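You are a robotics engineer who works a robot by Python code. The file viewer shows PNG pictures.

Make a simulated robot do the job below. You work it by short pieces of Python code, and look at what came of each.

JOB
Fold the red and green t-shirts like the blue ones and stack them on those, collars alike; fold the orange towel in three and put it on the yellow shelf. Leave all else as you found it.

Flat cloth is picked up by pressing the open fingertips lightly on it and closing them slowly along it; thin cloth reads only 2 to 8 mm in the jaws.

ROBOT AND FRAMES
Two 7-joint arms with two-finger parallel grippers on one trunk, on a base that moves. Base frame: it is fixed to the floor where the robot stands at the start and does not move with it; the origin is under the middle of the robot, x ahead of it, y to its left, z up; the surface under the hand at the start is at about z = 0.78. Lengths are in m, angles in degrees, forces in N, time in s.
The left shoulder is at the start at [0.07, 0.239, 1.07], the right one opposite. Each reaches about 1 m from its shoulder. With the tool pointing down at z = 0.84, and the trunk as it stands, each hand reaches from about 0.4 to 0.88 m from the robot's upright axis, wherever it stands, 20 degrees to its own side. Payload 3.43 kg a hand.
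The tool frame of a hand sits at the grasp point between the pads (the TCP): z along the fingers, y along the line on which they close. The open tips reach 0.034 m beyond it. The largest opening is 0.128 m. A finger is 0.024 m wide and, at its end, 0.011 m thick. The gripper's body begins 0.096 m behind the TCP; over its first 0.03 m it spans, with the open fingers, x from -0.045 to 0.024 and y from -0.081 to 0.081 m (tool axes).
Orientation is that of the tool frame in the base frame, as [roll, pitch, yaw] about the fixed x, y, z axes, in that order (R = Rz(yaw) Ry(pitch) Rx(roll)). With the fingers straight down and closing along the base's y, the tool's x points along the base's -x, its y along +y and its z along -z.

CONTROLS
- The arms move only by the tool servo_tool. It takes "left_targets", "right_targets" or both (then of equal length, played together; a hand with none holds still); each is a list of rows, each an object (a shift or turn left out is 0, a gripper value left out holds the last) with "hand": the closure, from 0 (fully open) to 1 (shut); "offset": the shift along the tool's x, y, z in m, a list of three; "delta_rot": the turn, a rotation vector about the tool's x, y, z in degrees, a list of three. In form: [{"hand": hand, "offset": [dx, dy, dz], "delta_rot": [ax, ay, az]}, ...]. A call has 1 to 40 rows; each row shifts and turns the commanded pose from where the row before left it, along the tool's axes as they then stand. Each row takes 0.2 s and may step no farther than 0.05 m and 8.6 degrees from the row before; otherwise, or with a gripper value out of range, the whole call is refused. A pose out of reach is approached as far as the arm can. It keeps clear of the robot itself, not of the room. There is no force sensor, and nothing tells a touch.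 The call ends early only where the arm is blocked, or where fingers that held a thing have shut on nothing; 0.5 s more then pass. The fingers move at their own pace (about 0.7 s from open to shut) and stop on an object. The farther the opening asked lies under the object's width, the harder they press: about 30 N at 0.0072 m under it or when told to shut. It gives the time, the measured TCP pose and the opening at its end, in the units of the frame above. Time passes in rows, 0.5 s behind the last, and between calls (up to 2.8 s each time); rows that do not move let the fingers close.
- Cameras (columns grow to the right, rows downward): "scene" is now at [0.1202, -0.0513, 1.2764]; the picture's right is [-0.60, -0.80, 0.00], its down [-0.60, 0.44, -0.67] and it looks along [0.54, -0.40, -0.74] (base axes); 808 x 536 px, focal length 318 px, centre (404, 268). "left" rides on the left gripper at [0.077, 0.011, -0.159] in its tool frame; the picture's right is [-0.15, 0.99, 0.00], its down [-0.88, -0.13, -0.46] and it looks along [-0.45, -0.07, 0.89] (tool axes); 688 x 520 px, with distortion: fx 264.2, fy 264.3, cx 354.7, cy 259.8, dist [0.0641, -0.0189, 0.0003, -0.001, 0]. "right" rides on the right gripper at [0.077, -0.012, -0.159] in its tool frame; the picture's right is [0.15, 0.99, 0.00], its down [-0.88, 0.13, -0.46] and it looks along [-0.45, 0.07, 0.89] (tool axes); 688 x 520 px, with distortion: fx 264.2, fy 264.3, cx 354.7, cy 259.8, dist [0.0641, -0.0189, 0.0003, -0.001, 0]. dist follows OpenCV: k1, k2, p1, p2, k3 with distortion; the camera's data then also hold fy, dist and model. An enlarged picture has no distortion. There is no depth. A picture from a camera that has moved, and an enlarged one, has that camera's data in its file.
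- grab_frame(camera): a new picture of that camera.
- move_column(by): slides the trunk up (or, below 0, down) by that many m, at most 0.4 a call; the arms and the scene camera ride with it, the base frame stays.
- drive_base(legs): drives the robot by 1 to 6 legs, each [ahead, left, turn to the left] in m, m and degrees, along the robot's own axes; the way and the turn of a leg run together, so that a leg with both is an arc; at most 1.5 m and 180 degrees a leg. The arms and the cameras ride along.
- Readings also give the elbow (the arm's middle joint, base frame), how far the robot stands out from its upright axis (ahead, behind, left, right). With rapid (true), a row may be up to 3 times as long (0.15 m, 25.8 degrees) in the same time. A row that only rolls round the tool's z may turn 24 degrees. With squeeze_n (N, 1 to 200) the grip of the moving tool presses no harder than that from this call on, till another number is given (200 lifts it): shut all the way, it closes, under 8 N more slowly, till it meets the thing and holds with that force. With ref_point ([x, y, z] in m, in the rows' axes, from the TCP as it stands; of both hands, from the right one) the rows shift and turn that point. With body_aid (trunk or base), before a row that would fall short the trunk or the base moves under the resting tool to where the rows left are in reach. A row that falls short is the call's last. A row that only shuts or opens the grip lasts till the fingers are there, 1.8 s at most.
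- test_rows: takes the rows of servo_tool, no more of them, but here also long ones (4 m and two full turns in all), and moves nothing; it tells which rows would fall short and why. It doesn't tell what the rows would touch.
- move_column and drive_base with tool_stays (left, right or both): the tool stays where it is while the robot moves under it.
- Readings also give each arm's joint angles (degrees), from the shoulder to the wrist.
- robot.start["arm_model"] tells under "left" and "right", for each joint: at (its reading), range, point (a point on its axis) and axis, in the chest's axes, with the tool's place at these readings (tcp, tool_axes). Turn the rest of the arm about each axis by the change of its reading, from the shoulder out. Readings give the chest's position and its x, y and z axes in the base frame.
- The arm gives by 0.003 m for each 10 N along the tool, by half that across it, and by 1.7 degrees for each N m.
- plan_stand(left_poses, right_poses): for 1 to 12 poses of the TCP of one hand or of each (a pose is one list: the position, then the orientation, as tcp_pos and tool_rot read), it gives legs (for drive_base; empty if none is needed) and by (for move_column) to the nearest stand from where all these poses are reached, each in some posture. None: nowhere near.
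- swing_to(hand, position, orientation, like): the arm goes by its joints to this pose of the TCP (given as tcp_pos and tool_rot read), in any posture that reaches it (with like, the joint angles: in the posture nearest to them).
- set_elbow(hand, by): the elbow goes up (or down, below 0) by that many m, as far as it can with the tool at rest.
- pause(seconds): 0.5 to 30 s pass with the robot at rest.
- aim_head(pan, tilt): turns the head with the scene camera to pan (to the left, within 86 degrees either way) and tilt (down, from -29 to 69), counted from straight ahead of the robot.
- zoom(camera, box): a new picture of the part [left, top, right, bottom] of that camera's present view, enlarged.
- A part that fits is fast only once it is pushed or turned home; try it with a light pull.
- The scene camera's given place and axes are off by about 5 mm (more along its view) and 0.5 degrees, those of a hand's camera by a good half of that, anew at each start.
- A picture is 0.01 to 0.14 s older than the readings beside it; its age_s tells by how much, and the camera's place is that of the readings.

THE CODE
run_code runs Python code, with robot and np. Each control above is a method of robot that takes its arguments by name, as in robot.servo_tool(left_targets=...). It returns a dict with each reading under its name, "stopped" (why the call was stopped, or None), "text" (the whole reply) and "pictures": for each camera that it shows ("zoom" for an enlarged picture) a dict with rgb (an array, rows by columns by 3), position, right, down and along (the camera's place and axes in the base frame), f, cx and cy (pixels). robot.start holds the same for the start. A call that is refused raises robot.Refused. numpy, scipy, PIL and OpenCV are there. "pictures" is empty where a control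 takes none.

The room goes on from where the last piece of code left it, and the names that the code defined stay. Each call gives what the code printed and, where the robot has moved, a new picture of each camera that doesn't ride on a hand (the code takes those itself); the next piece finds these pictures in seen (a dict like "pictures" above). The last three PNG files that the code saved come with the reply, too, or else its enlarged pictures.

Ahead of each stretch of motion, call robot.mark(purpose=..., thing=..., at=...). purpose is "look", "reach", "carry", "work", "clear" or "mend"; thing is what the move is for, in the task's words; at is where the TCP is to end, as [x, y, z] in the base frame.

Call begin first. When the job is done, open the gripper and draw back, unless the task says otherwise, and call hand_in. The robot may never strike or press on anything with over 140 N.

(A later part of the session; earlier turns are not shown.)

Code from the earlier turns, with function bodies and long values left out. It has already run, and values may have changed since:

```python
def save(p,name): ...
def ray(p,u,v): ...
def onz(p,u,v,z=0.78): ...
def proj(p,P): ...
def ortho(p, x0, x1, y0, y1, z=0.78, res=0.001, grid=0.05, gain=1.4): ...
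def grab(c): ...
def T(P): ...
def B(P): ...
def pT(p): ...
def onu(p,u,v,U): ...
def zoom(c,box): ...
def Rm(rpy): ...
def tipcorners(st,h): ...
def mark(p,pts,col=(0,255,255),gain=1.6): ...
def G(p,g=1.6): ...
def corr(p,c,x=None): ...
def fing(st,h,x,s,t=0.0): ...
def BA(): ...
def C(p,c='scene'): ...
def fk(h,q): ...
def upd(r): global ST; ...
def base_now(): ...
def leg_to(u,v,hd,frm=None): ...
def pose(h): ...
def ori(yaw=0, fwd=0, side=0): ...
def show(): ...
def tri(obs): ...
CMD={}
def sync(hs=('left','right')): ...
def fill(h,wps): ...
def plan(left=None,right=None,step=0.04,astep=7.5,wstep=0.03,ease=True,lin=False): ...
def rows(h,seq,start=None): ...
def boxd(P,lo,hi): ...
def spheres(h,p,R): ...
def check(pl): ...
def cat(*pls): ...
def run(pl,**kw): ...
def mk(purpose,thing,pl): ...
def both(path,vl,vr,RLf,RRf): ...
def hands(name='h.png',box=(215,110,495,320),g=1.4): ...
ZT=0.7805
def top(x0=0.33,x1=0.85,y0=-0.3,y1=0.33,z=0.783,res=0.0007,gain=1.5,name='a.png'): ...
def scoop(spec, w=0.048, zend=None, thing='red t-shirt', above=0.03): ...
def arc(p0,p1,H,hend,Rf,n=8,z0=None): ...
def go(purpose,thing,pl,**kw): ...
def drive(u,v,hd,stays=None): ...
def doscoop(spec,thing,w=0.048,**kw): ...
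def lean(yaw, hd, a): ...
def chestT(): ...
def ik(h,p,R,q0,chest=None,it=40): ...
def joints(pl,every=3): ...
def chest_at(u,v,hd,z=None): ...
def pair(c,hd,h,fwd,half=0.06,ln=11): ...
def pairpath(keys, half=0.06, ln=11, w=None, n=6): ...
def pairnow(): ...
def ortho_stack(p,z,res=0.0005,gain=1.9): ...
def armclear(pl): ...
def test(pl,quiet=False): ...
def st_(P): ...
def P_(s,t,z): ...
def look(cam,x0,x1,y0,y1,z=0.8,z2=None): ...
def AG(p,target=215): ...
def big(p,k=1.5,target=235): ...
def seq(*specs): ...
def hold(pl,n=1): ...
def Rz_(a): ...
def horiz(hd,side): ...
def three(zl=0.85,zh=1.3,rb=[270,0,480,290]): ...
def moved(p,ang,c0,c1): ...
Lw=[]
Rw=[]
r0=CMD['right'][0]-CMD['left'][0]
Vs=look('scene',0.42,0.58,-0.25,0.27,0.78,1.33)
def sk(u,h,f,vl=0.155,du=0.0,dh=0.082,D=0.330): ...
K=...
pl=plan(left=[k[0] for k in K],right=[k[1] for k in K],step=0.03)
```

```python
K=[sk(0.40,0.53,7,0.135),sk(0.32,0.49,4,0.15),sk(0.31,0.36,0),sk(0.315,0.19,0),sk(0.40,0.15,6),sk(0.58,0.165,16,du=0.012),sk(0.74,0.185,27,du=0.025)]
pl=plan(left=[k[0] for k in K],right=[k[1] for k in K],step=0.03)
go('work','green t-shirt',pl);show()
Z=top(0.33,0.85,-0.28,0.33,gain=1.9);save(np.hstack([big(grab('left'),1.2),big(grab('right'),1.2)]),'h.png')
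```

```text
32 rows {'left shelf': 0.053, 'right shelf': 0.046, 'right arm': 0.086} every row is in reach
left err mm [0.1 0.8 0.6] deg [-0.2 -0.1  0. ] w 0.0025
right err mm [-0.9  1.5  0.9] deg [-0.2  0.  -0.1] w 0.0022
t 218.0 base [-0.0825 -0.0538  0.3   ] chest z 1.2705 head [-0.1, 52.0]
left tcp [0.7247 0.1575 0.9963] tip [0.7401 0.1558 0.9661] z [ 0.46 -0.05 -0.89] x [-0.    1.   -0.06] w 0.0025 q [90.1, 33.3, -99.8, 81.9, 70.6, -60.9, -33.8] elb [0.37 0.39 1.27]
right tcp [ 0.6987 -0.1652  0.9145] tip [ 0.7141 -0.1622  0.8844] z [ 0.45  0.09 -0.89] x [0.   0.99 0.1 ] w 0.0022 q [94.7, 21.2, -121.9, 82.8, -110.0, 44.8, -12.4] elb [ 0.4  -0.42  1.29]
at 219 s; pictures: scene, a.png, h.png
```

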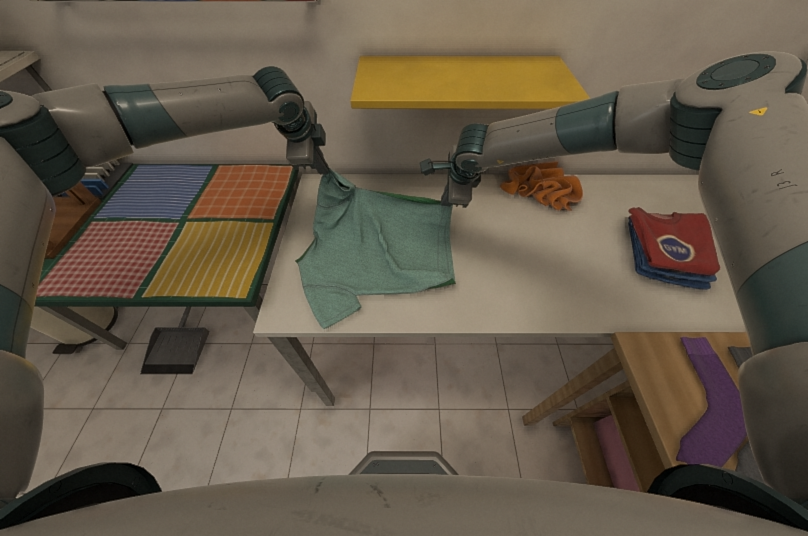

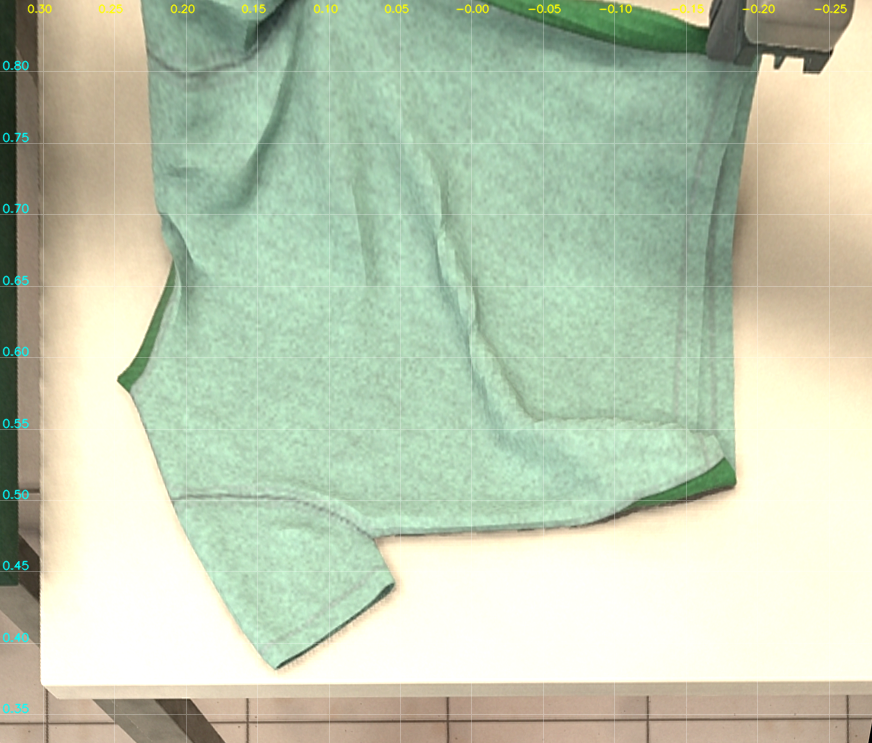

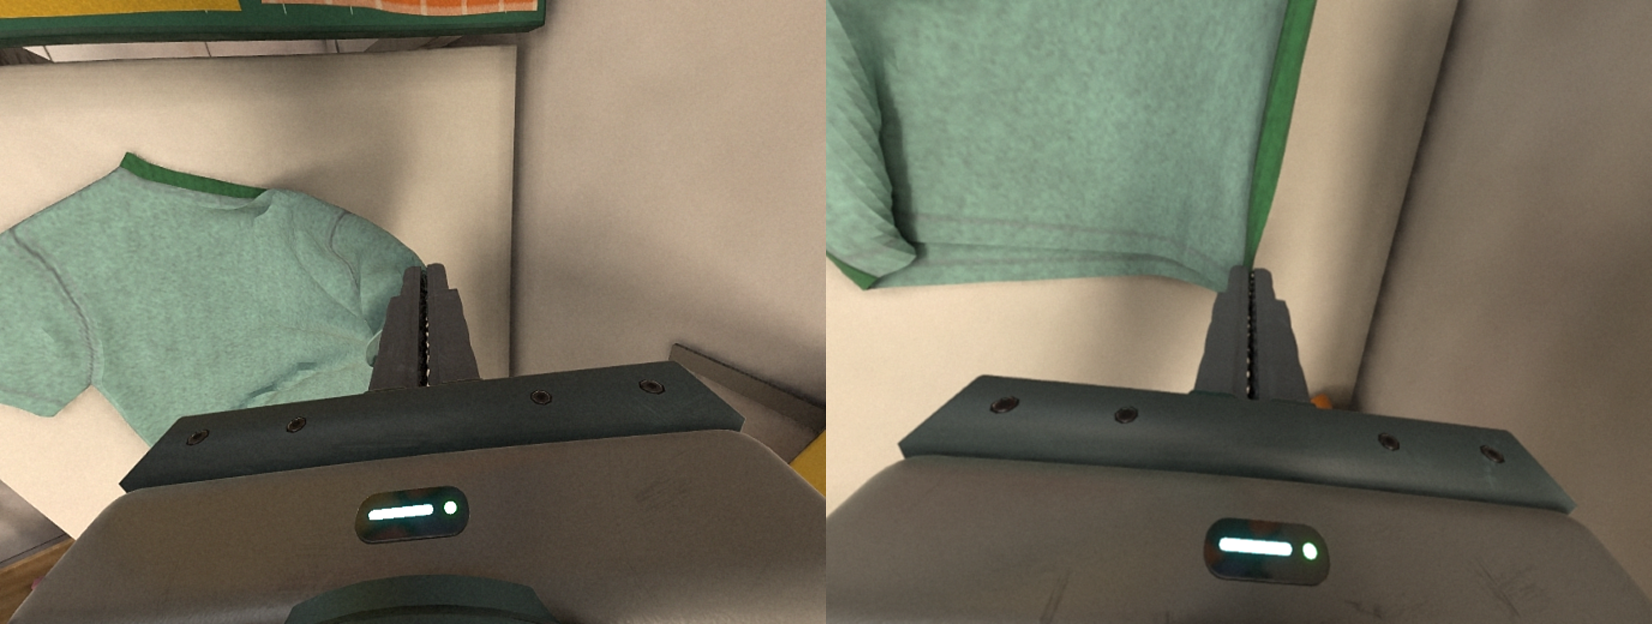

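```python
Lw=[((0.745,0.157,ZT+.15),ori(-90,27,-3)),((0.70,0.156,ZT+.128),ori(-90,28,-3)),((0.64,0.153,ZT+.088),ori(-90,28,-2)),((0.598,0.150,ZT+.022),ori(-90,26,0))]
Rw=[((0.732,-0.164,ZT+.066),ori(-90,27,5)),((0.735,-0.164,ZT+.044),ori(-90,28,3)),((0.722,-0.164,ZT+.03),ori(-90,28,2)),((0.709,-0.165,ZT+.018),ori(-90,28,0))]
print([np.linalg.norm(np.array(a[0])-b[0]).round(3) for a,b in zip(Lw,Rw)])
go('work','green t-shirt',plan(left=Lw,right=Rw,step=0.022))
Z=top(0.33,0.85,-0.28,0.33,gain=1.9);save(np.hstack([big(zoom('left',[130,40,580,380]),1.1),big(zoom('right',[130,40,580,380]),1.1)]),'h.png')
```

```text
[np.float64(0.332), np.float64(0.333), np.float64(0.333), np.float64(0.334)]
13 rows {'left shelf': 0.053, 'left table': 0.097, 'right shelf': 0.053, 'right table': 0.088, 'right arm': 0.074} every row is in reach
left err mm [ 0.2  0.4 -0.2] deg [-0.2 -0.   0.1] w 0.0025
right err mm [-0.5  1.8  0.4] deg [0.2 0.1 0.1] w 0.0022
at 222 s; pictures: scene, a.png, h.png
```

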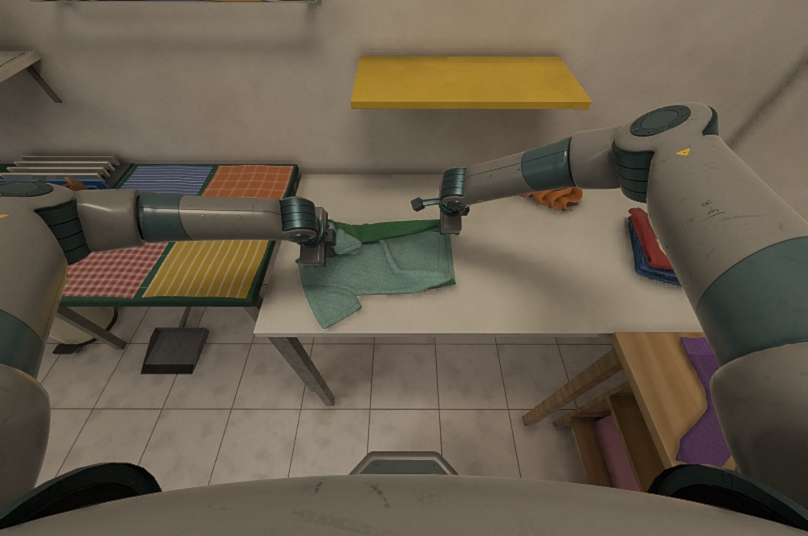

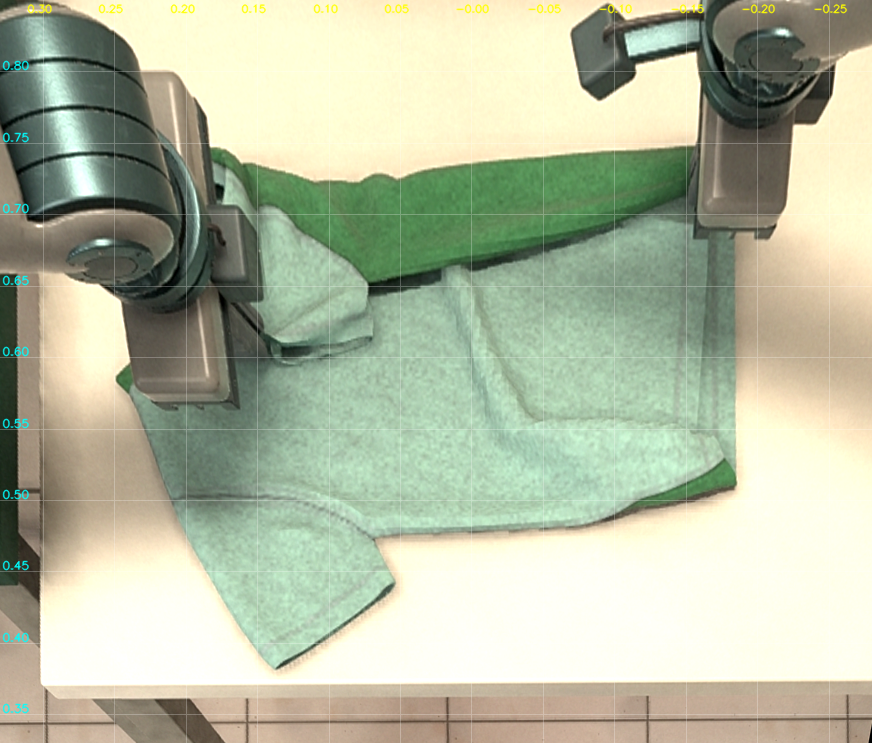

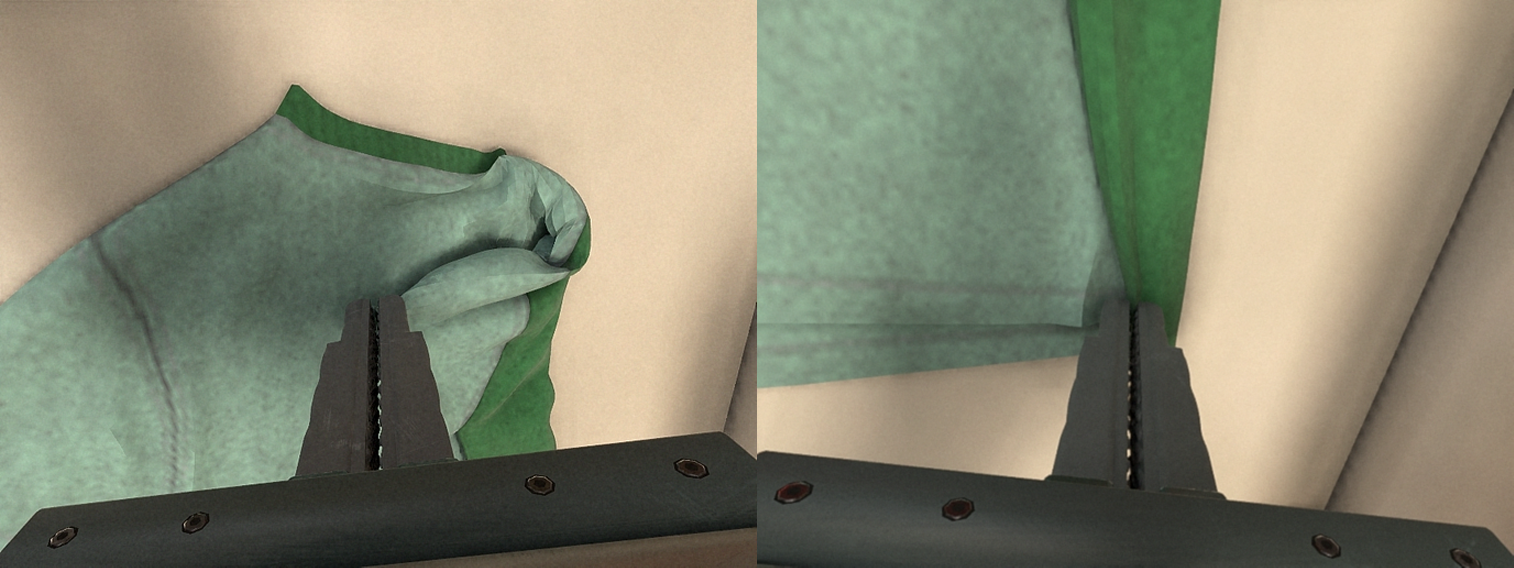

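```python
Vl=C(zoom('left',[330,95,520,300]),'left');save(big(Vl,1.7),'h.png')
Vl2=C(grab('left'),'left');save(np.hstack([ortho(Vl2,0.48,0.8,0.03,0.3,z,0.0004,grid=0.02,gain=1.9) for z in(0.783,0.80)]),'a.png')
```

```text
at 222 s; pictures: h.png, a.png
```

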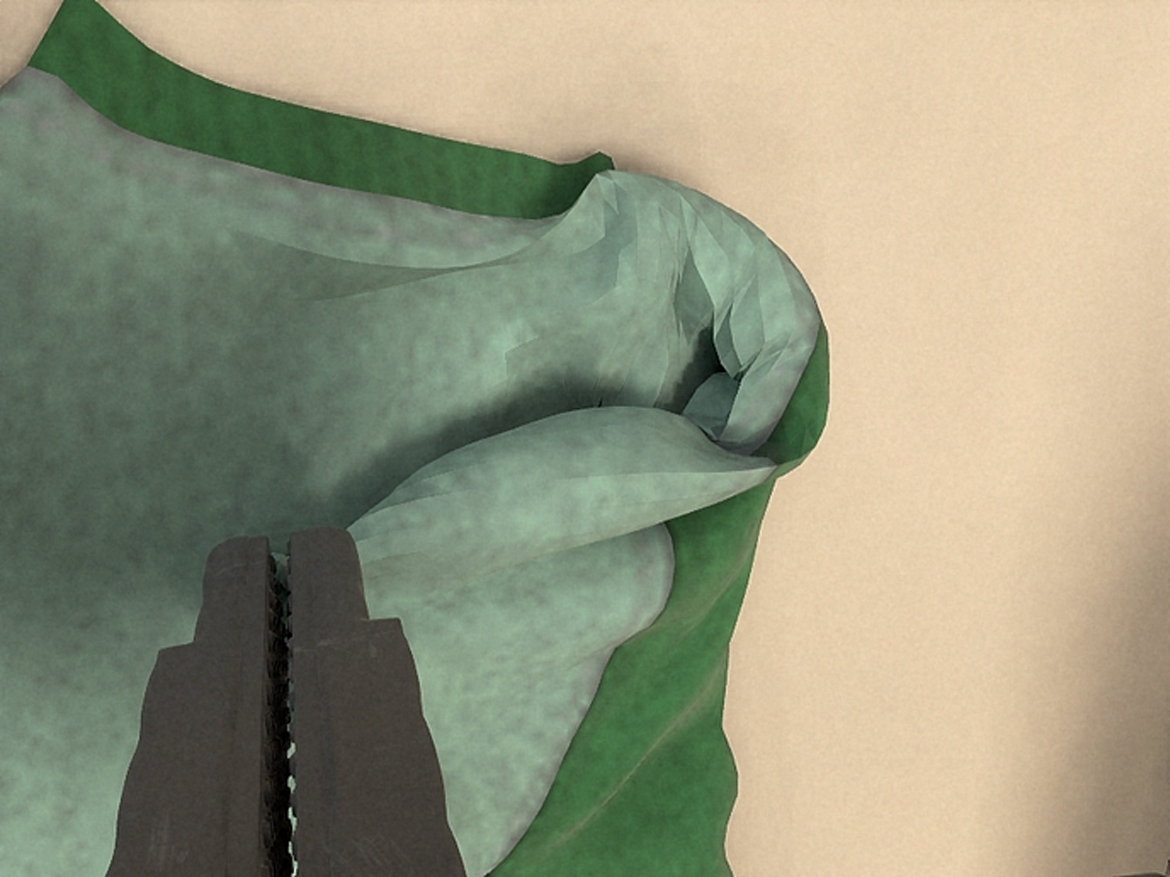

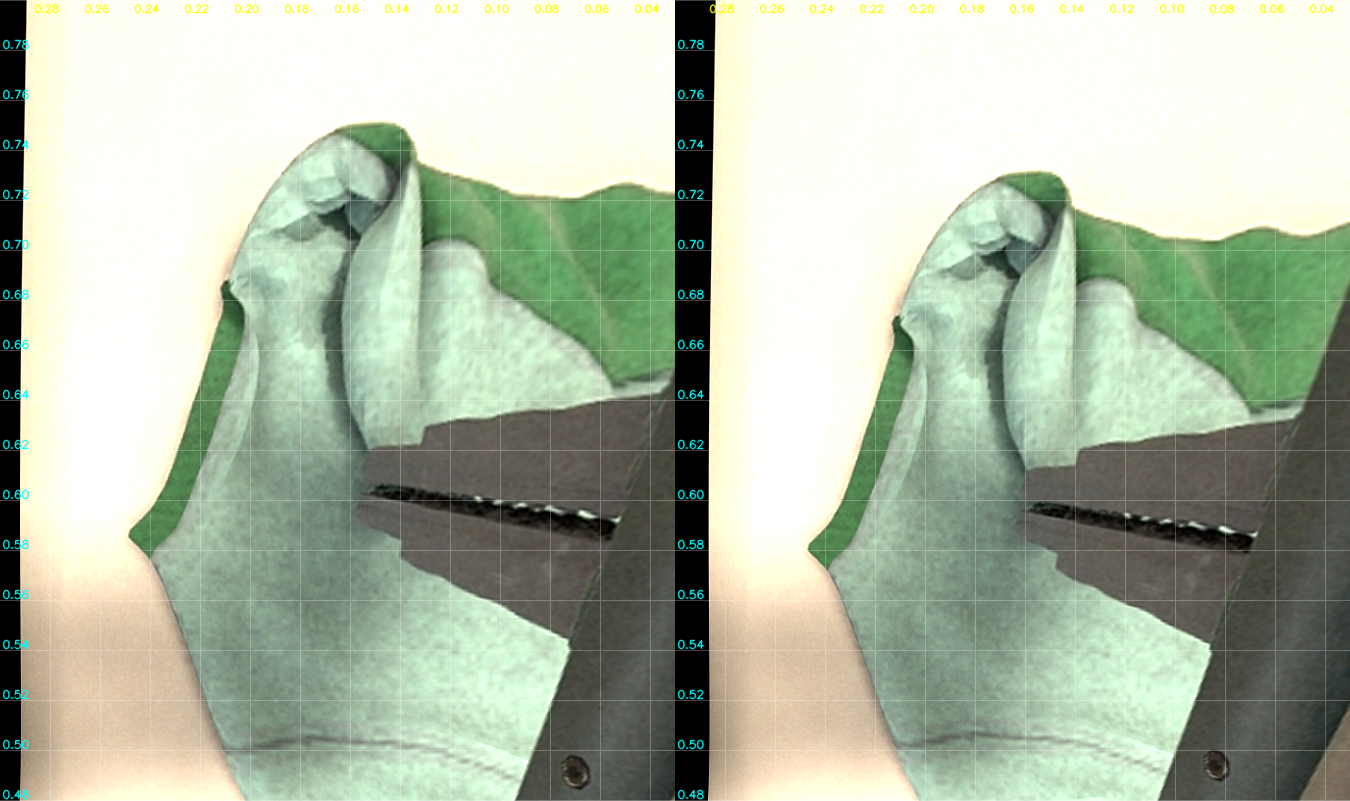

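```python
Lw=[((0.65,0.156,ZT+.095),ori(-85,28,10)),((0.745,0.16,ZT+.15),ori(-90,32,22)),((0.825,0.16,ZT+.11),ori(-103,38,16)),((0.868,0.158,ZT+.05),lean(-116,-5,42))]
Rw=[((0.722,-0.163,ZT+.03),ori(-90,29,2)),((0.742,-0.158,ZT+.05),ori(-90,31,4)),((0.762,-0.155,ZT+.04),ori(-90,33,4)),((0.772,-0.158,ZT+.026),ori(-90,34,2))]
print([np.linalg.norm(np.array(a[0])-b[0]).round(3) for a,b in zip(Lw,Rw)])
pl=plan(left=Lw,right=Rw,step=0.025);joints(pl,5)
go('mend','green t-shirt',pl)
Z=top(0.33,0.95,-0.28,0.33,gain=1.9);save(np.hstack([big(grab('left'),1.2),big(grab('right'),1.2)]),'h.png')
```

```text
[np.float64(0.333), np.float64(0.333), np.float64(0.329), np.float64(0.331)]
left 0 [0.6  0.15 0.81] [  77.   38. -105.  102.   46.  -64.  -10.] err 0.000 elb [0.34 0.43 1.18]
left 5 [0.69 0.16 0.9 ] [  86.   29. -105.   92.   51.  -75.  -18.] err 0.000 elb [0.38 0.37 1.23]
left 10 [0.8  0.16 0.91] [  86.   20. -108.   68.   50.  -64.  -38.] err 0.000 elb [0.4  0.31 1.23]
left 15 [0.87 0.16 0.83] [  75.   17. -104.   44.   64.  -31.  -69.] err 0.000 elb [0.4  0.29 1.16]
right 0 [ 0.71 -0.16  0.8 ] [  87.   17. -124.   76. -119.   45.   -8.] err 0.000 elb [ 0.41 -0.39  1.23]
right 5 [ 0.73 -0.16  0.82] [  87.   17. -123.   75. -118.   42.  -10.] err 0.000 elb [ 0.41 -0.39  1.24]
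right 10 [ 0.76 -0.16  0.83] [  87.   16. -122.   70. -118.   40.  -11.] err 0.000 elb [ 0.41 -0.38  1.23]
right 15 [ 0.77 -0.16  0.81] [  84.   13. -123.   65. -120.   39.  -11.] err 0.000 elb [ 0.41 -0.36  1.21]
16 rows {'left shelf': 0.016, 'left table': 0.087, 'right shelf': 0.085, 'right table': 0.082, 'left arm': 0.033, 'right arm': 0.083} every row is in reach
left err mm [ 0.3 -0.   1.2] deg [ 0.1 -0.1  0. ] w 0.0025
right err mm [0.1 1.5 0. ] deg [ 0.  -0.3  0.3] w 0.0022
at 227 s; pictures: scene, a.png, h.png
```

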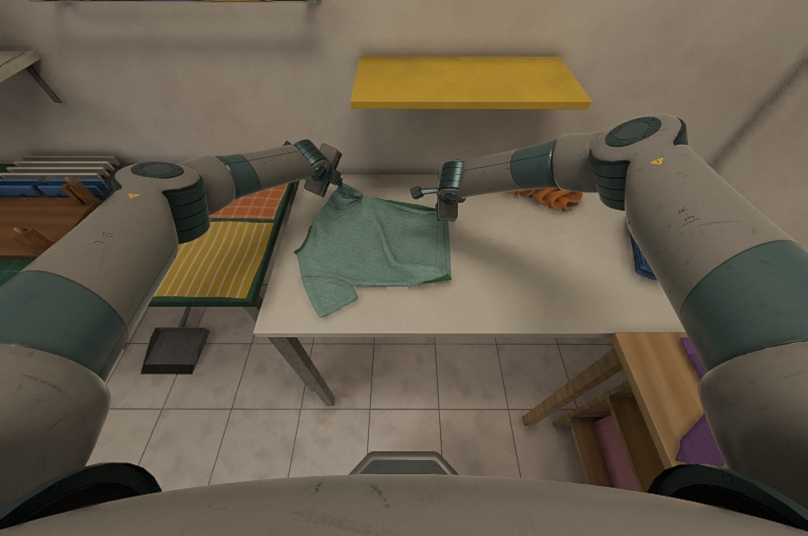

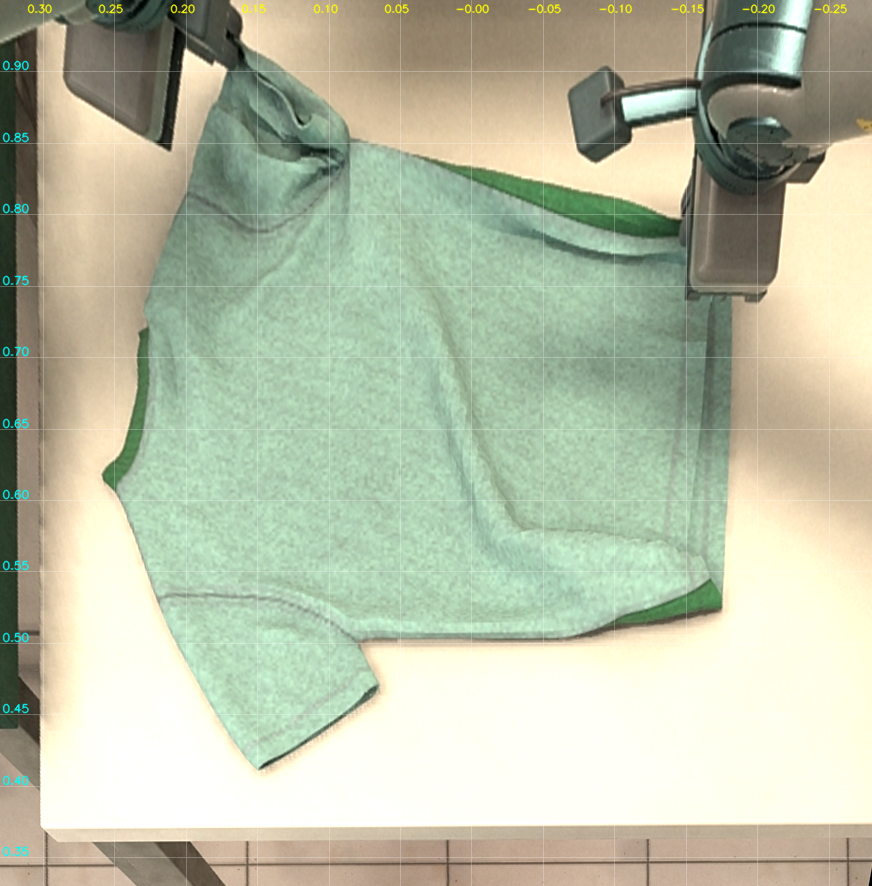

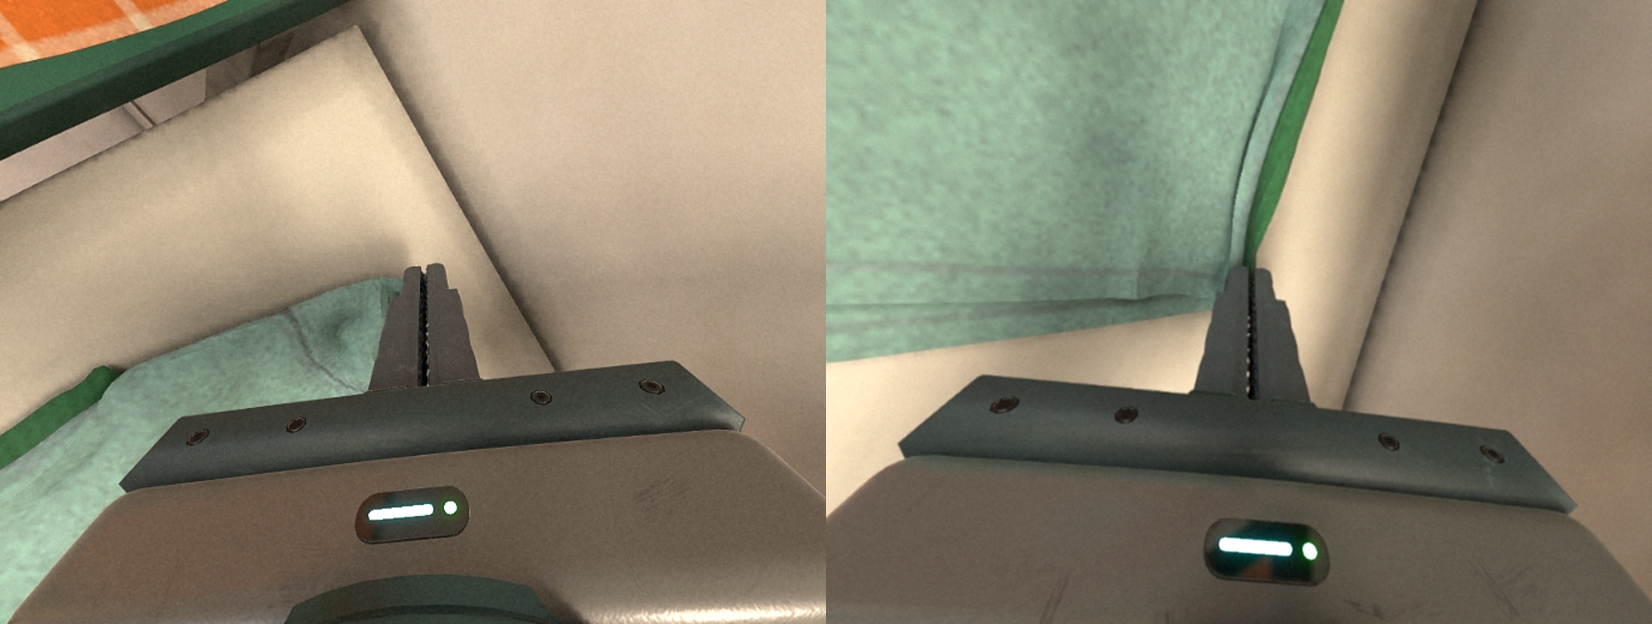

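```python
Lw=[((0.872,0.135,ZT+.04),),((0.882,0.095,ZT+.022),)]
Rw=[((0.776,-0.186,ZT+.022),),((0.782,-0.226,ZT+.017),)]
pl=plan(left=Lw,right=Rw,step=0.018)
go('mend','green t-shirt',pl)
Z=top(0.33,0.95,-0.32,0.30,gain=1.9);save(np.hstack([big(grab('left'),1.2),big(grab('right'),1.2)]),'h.png')
```

```text
6 rows {'left shelf': 0.073, 'left table': 0.059, 'right shelf': 0.088, 'right table': 0.073, 'left arm': 0.071, 'right arm': 0.086} every row is in reach
left err mm [ 0.8 -0.3  0.5] deg [0.1 0.  0. ] w 0.0025
right err mm [-0.   1.1  0. ] deg [ 0.  -0.3  0.3] w 0.0022
at 229 s; pictures: scene, a.png, h.png
```

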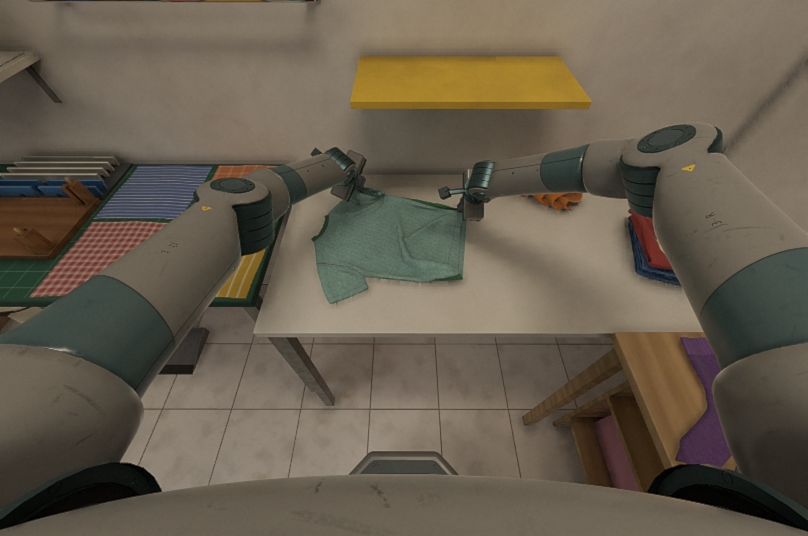

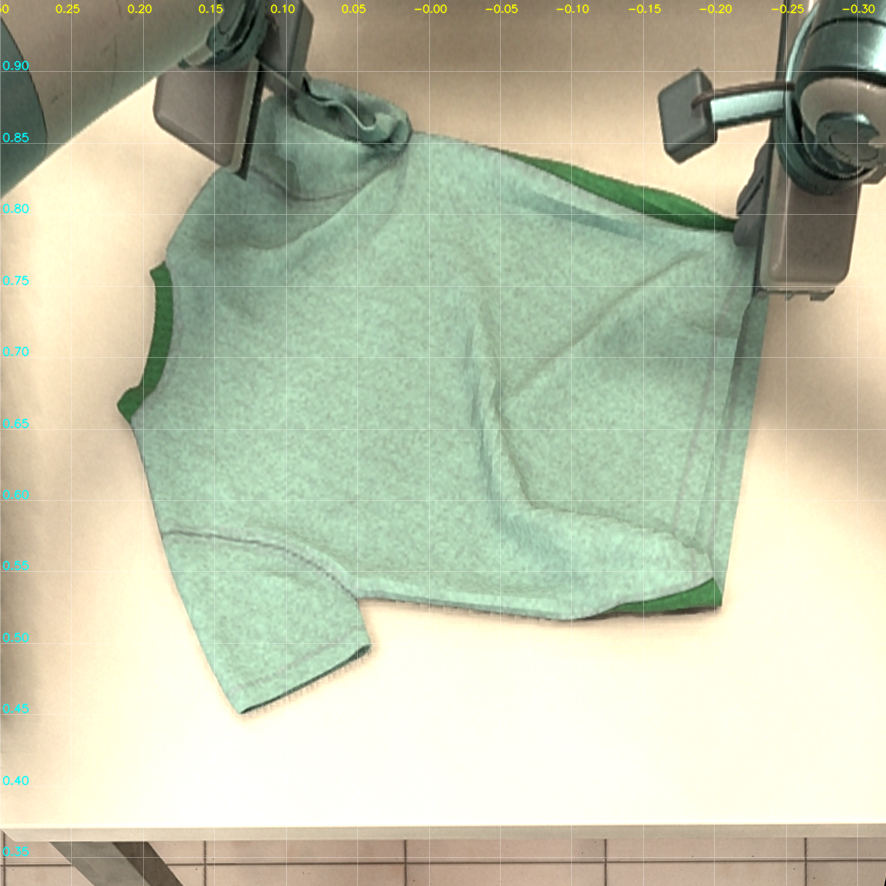

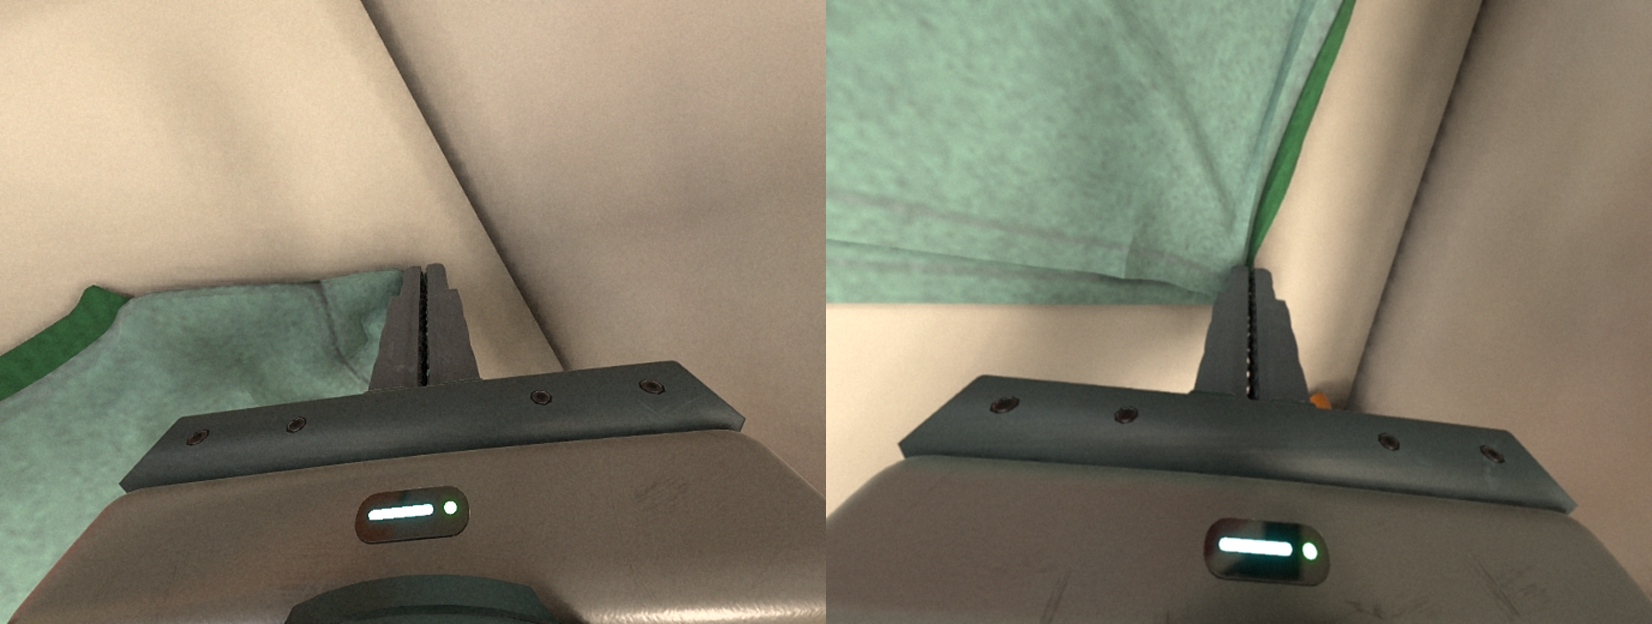

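```python
Lw=[((0.872,0.098,ZT+.07),ori(-108,44,10)),((0.805,0.103,ZT+.122),ori(-95,42,20)),((0.72,0.106,ZT+.10),ori(-80,34,12)),((0.657,0.105,ZT+.026),Rz_(-6)@lean(-64,0,26))]
Rw=[((0.78,-0.226,ZT+.028),),((0.765,-0.224,ZT+.04),ori(-92,33,2)),((0.748,-0.221,ZT+.032),ori(-95,32,0)),((0.735,-0.219,ZT+.018),Rz_(-6)@ori(-90,31,0))]
print([np.linalg.norm(np.array(a[0])-b[0]).round(3) for a,b in zip(Lw,Rw)])
pl=plan(left=Lw,right=Rw,step=0.022);joints(pl,6)
go('work','green t-shirt',pl)
Z=top(0.40,0.88,-0.30,0.28,gain=1.9);save(np.hstack([big(grab('left'),1.2),big(grab('right'),1.2)]),'h.png')
```

```text
[np.float64(0.339), np.float64(0.339), np.float64(0.335), np.float64(0.333)]
left 0 [0.88 0.1  0.81] [  73.    6. -102.   30.   62.  -32.  -69.] err 0.000 elb [0.4  0.2  1.14]
left 6 [0.8 0.1 0.9] [  83.   15. -109.   68.   42.  -65.  -28.] err 0.000 elb [0.41 0.27 1.21]
left 12 [0.69 0.11 0.85] [ 77.  28. -99.  89.  48. -68.  -4.] err 0.000 elb [0.38 0.36 1.18]
left 15 [0.66 0.1  0.81] [ 72.  31. -97.  89.  50. -61.   0.] err 0.000 elb [0.36 0.38 1.15]
right 0 [ 0.78 -0.23  0.8 ] [  84.   19. -124.   64. -118.   35.  -17.] err 0.000 elb [ 0.4  -0.4   1.21]
right 6 [ 0.76 -0.22  0.82] [  87.   21. -123.   70. -119.   38.  -13.] err 0.000 elb [ 0.4  -0.42  1.23]
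right 12 [ 0.74 -0.22  0.81] [  86.   20. -124.   74. -122.   43.   -6.] err 0.000 elb [ 0.4  -0.41  1.23]
right 15 [ 0.73 -0.22  0.8 ] [  86.   19. -124.   73. -122.   45.   -5.] err 0.000 elb [ 0.41 -0.41  1.22]
16 rows {'left shelf': 0.03, 'left table': 0.07, 'right shelf': 0.08, 'right table': 0.076, 'left arm': 0.028, 'right arm': 0.078} every row is in reach
left err mm [0.  0.4 0.8] deg [-0.1 -0.1 -0.1] w 0.0025
right err mm [-0.3  1.6  0.5] deg [ 0.1 -0.1  0.1] w 0.0022
at 234 s; pictures: scene, a.png, h.png
```

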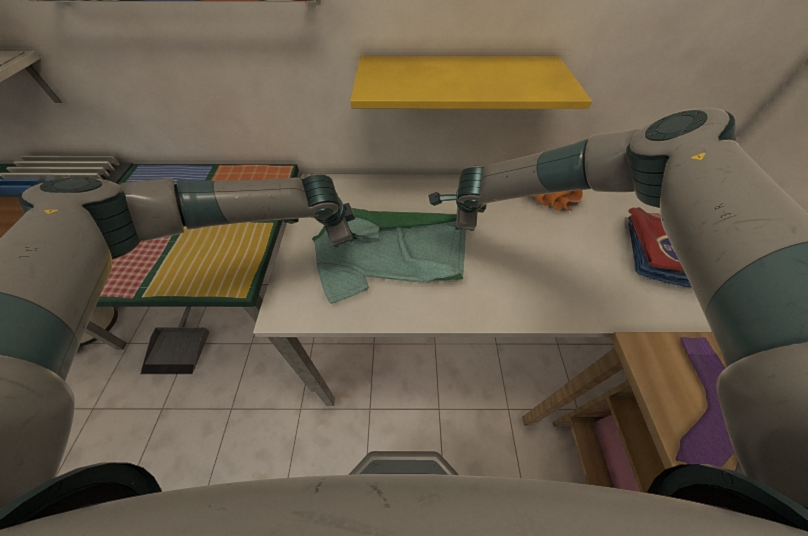

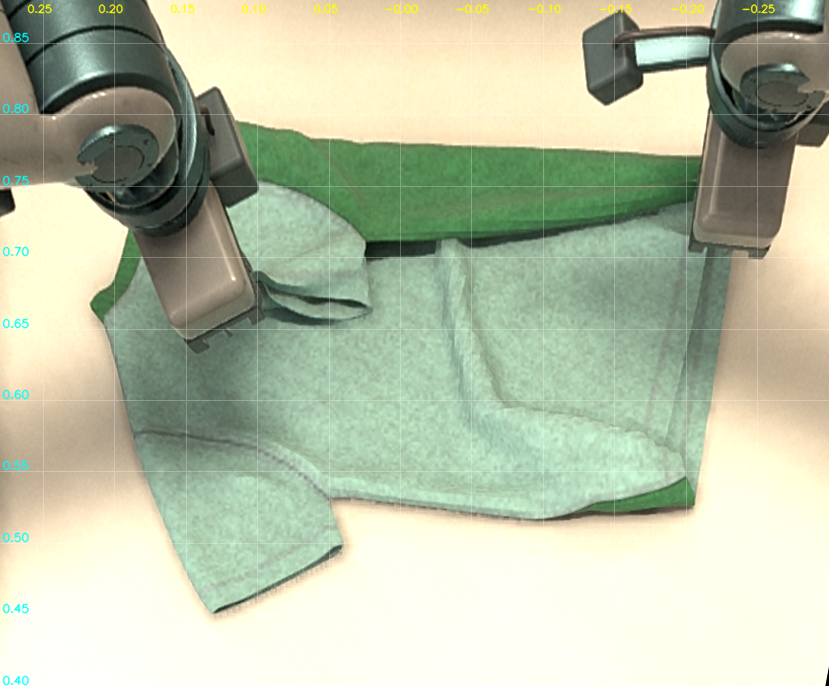

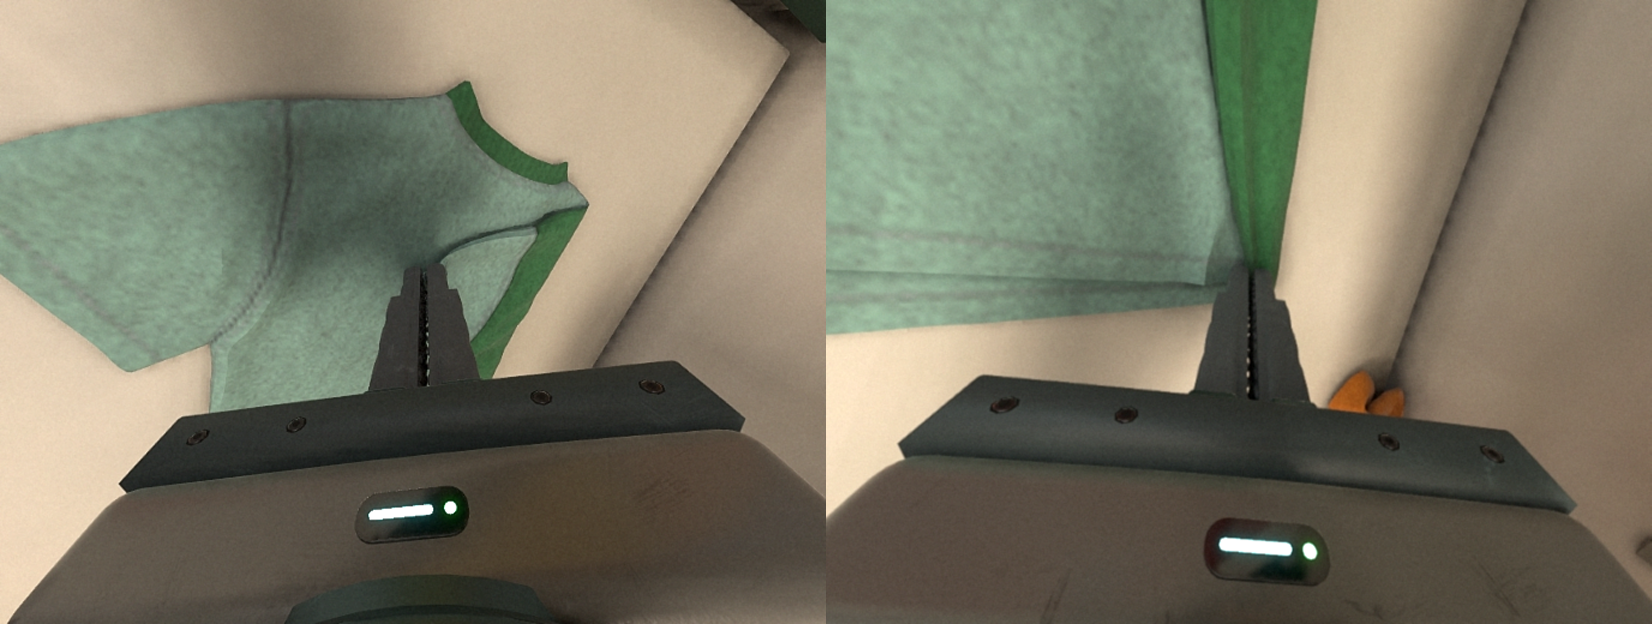

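```python
import inspect
show()
top(0.35,1.0,-0.45,0.40,ZT+0.005,0.001,1.0)
```

```text
t 233.9 base [-0.0825 -0.0538  0.3   ] chest z 1.2707 head [-0.1, 52.0]
left tcp [0.6422 0.1071 0.8378] tip [0.657  0.1054 0.8073] z [ 0.44 -0.05 -0.9 ] x [-0.3   0.94 -0.19] w 0.0025 q [74.1, 31.7, -99.5, 90.5, 50.5, -59.6, 2.3] elb [0.36 0.38 1.16]
right tcp [ 0.7172 -0.2156  0.8281] tip [ 0.7347 -0.2174  0.799 ] z [ 0.51 -0.05 -0.86] x [0.1  0.99 0.  ] w 0.0022 q [86.5, 19.3, -125.1, 74.6, -122.6, 44.7, -3.3] elb [ 0.4  -0.41  1.23]
at 234 s; pictures: a.png
```

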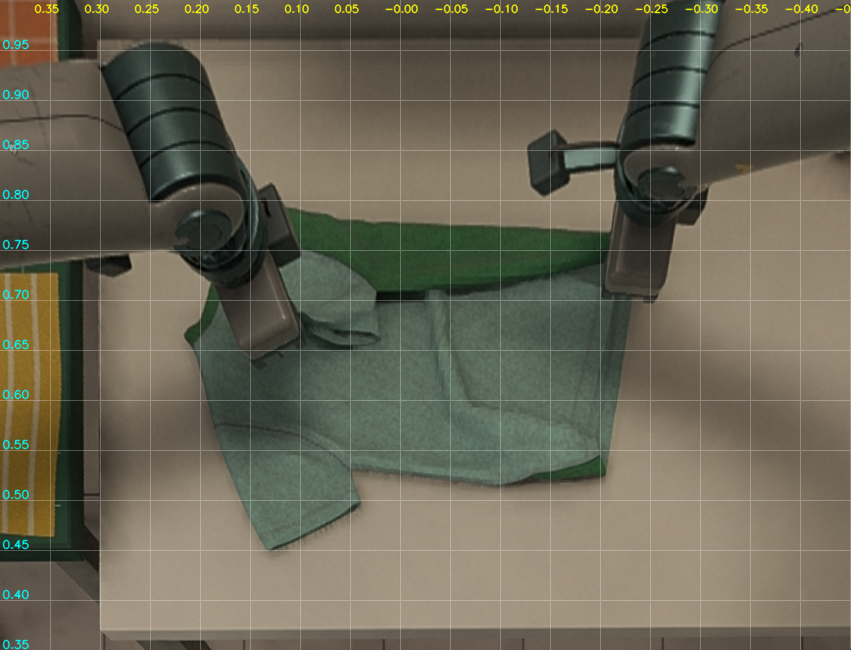

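```python
save(grab('left')['rgb'],'a.png');save(grab('right')['rgb'],'b.png');save(grab('scene')['rgb'],'c.png')
```

```text
at 234 s; pictures: a.png, b.png, c.png
```

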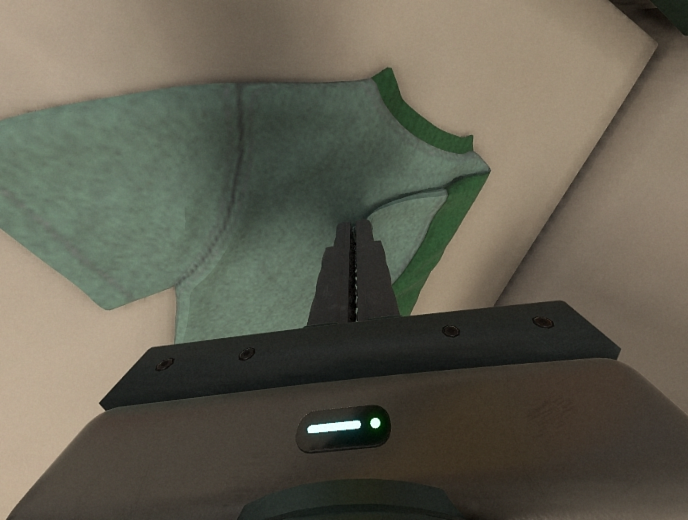

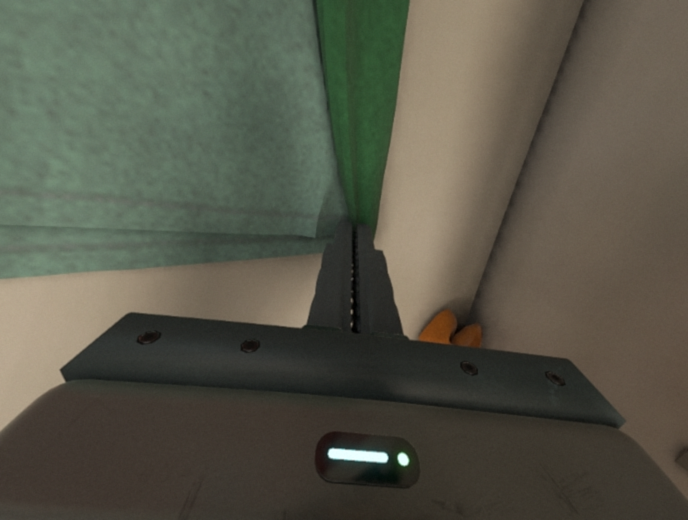

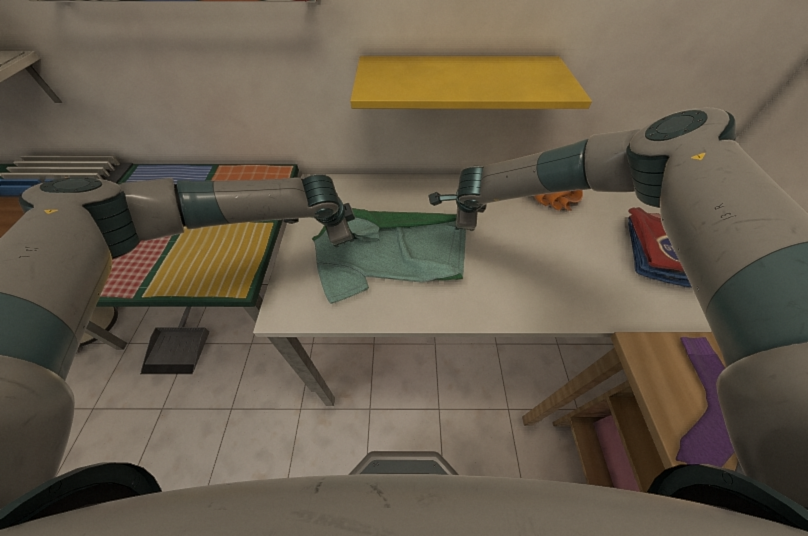

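```python
R6=Rz_(-6)
pl=seq((dict(left=[((0.640,0.107,ZT+0.029),R6@lean(-64,0,19),0.042)],right=[((0.722,-0.218,ZT+0.030),R6@ori(-90,29,0),0.042)]),dict(wstep=0.014,ease=False)),
       (dict(left=[((0.600,0.112,ZT+0.022),R6@lean(-68,0,6),0.048),((0.54,0.12,ZT+0.055),ori(-82,0,0),0.048),((0.458,0.125,ZT+0.05),ori(-90,-2,0),0.048)],
             right=[((0.69,-0.214,ZT+0.042),R6@ori(-90,24,0),0.048),((0.61,-0.203,ZT+0.06),R6@ori(-90,12,0),0.048),((0.528,-0.188,ZT+0.05),R6@ori(-90,-2,0),0.048)]),dict(step=0.03)))
go('clear','green t-shirt',pl)
top(0.35,1.0,-0.45,0.40,ZT+0.005,0.001,1.2)
hands('b.png');
```

```text
12 rows {'right table': 0.087} every row is in reach
left err mm [-0.1  0.9  0.3] deg [ 0.  -0.1  0.2] w 0.0465
right err mm [-0.3  1.6  0. ] deg [-0.1  0.   0.1] w 0.0462
at 237 s; pictures: scene, a.png, b.png
```

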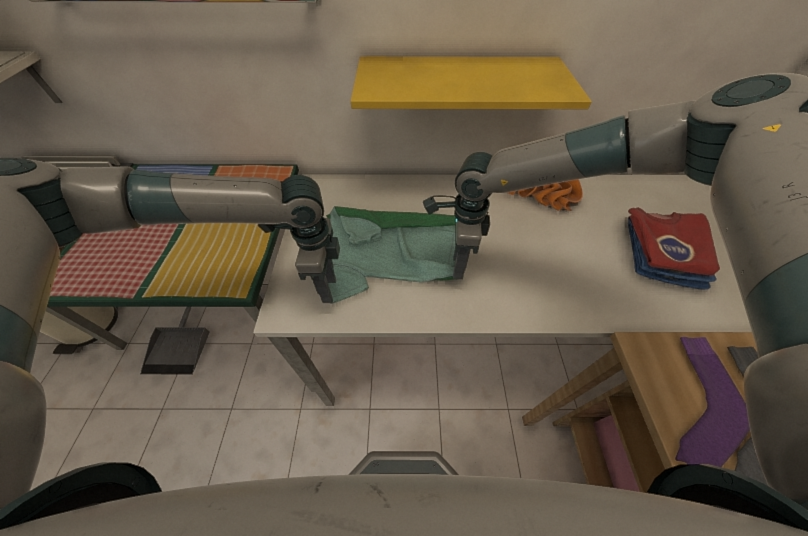

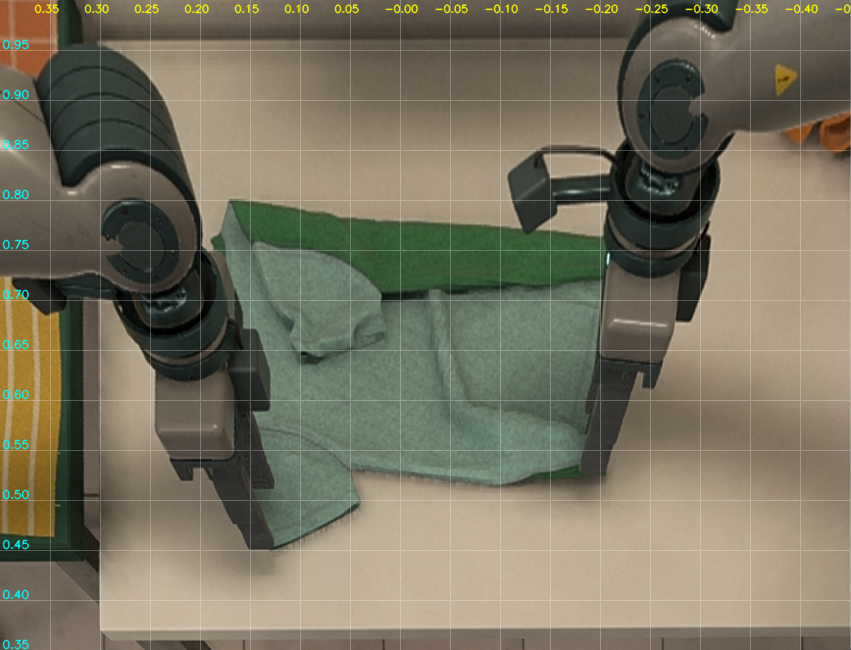

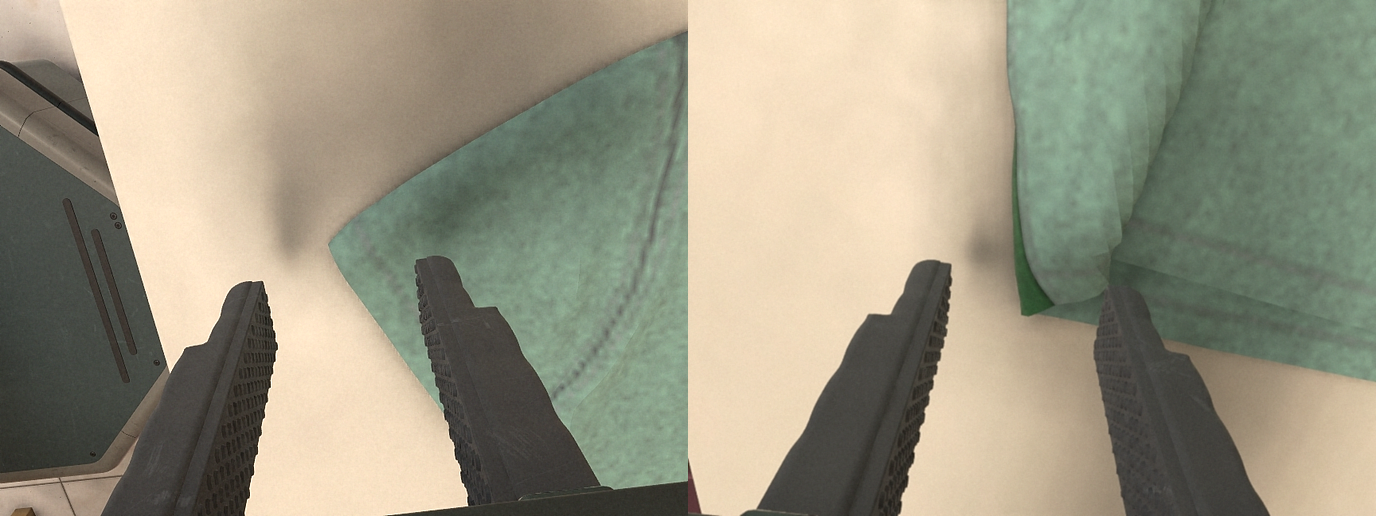

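```python
r=look('right',0.46,0.80,-0.26,0.02,0.785);l=look('left',0.40,0.66,0.0,0.26,0.785)
a=ortho(r,0.46,0.80,-0.26,0.02,0.786,0.0005,gain=1.2);b=ortho(l,0.40,0.74,0.0,0.26,0.784,0.0005,gain=1.2)
save(np.hstack([b,a]),'a.png')
s=look('scene',0.48,0.62,-0.24,0.0,0.785);save(AG(s),'b.png')
```

```text
at 237 s; pictures: a.png, b.png
```

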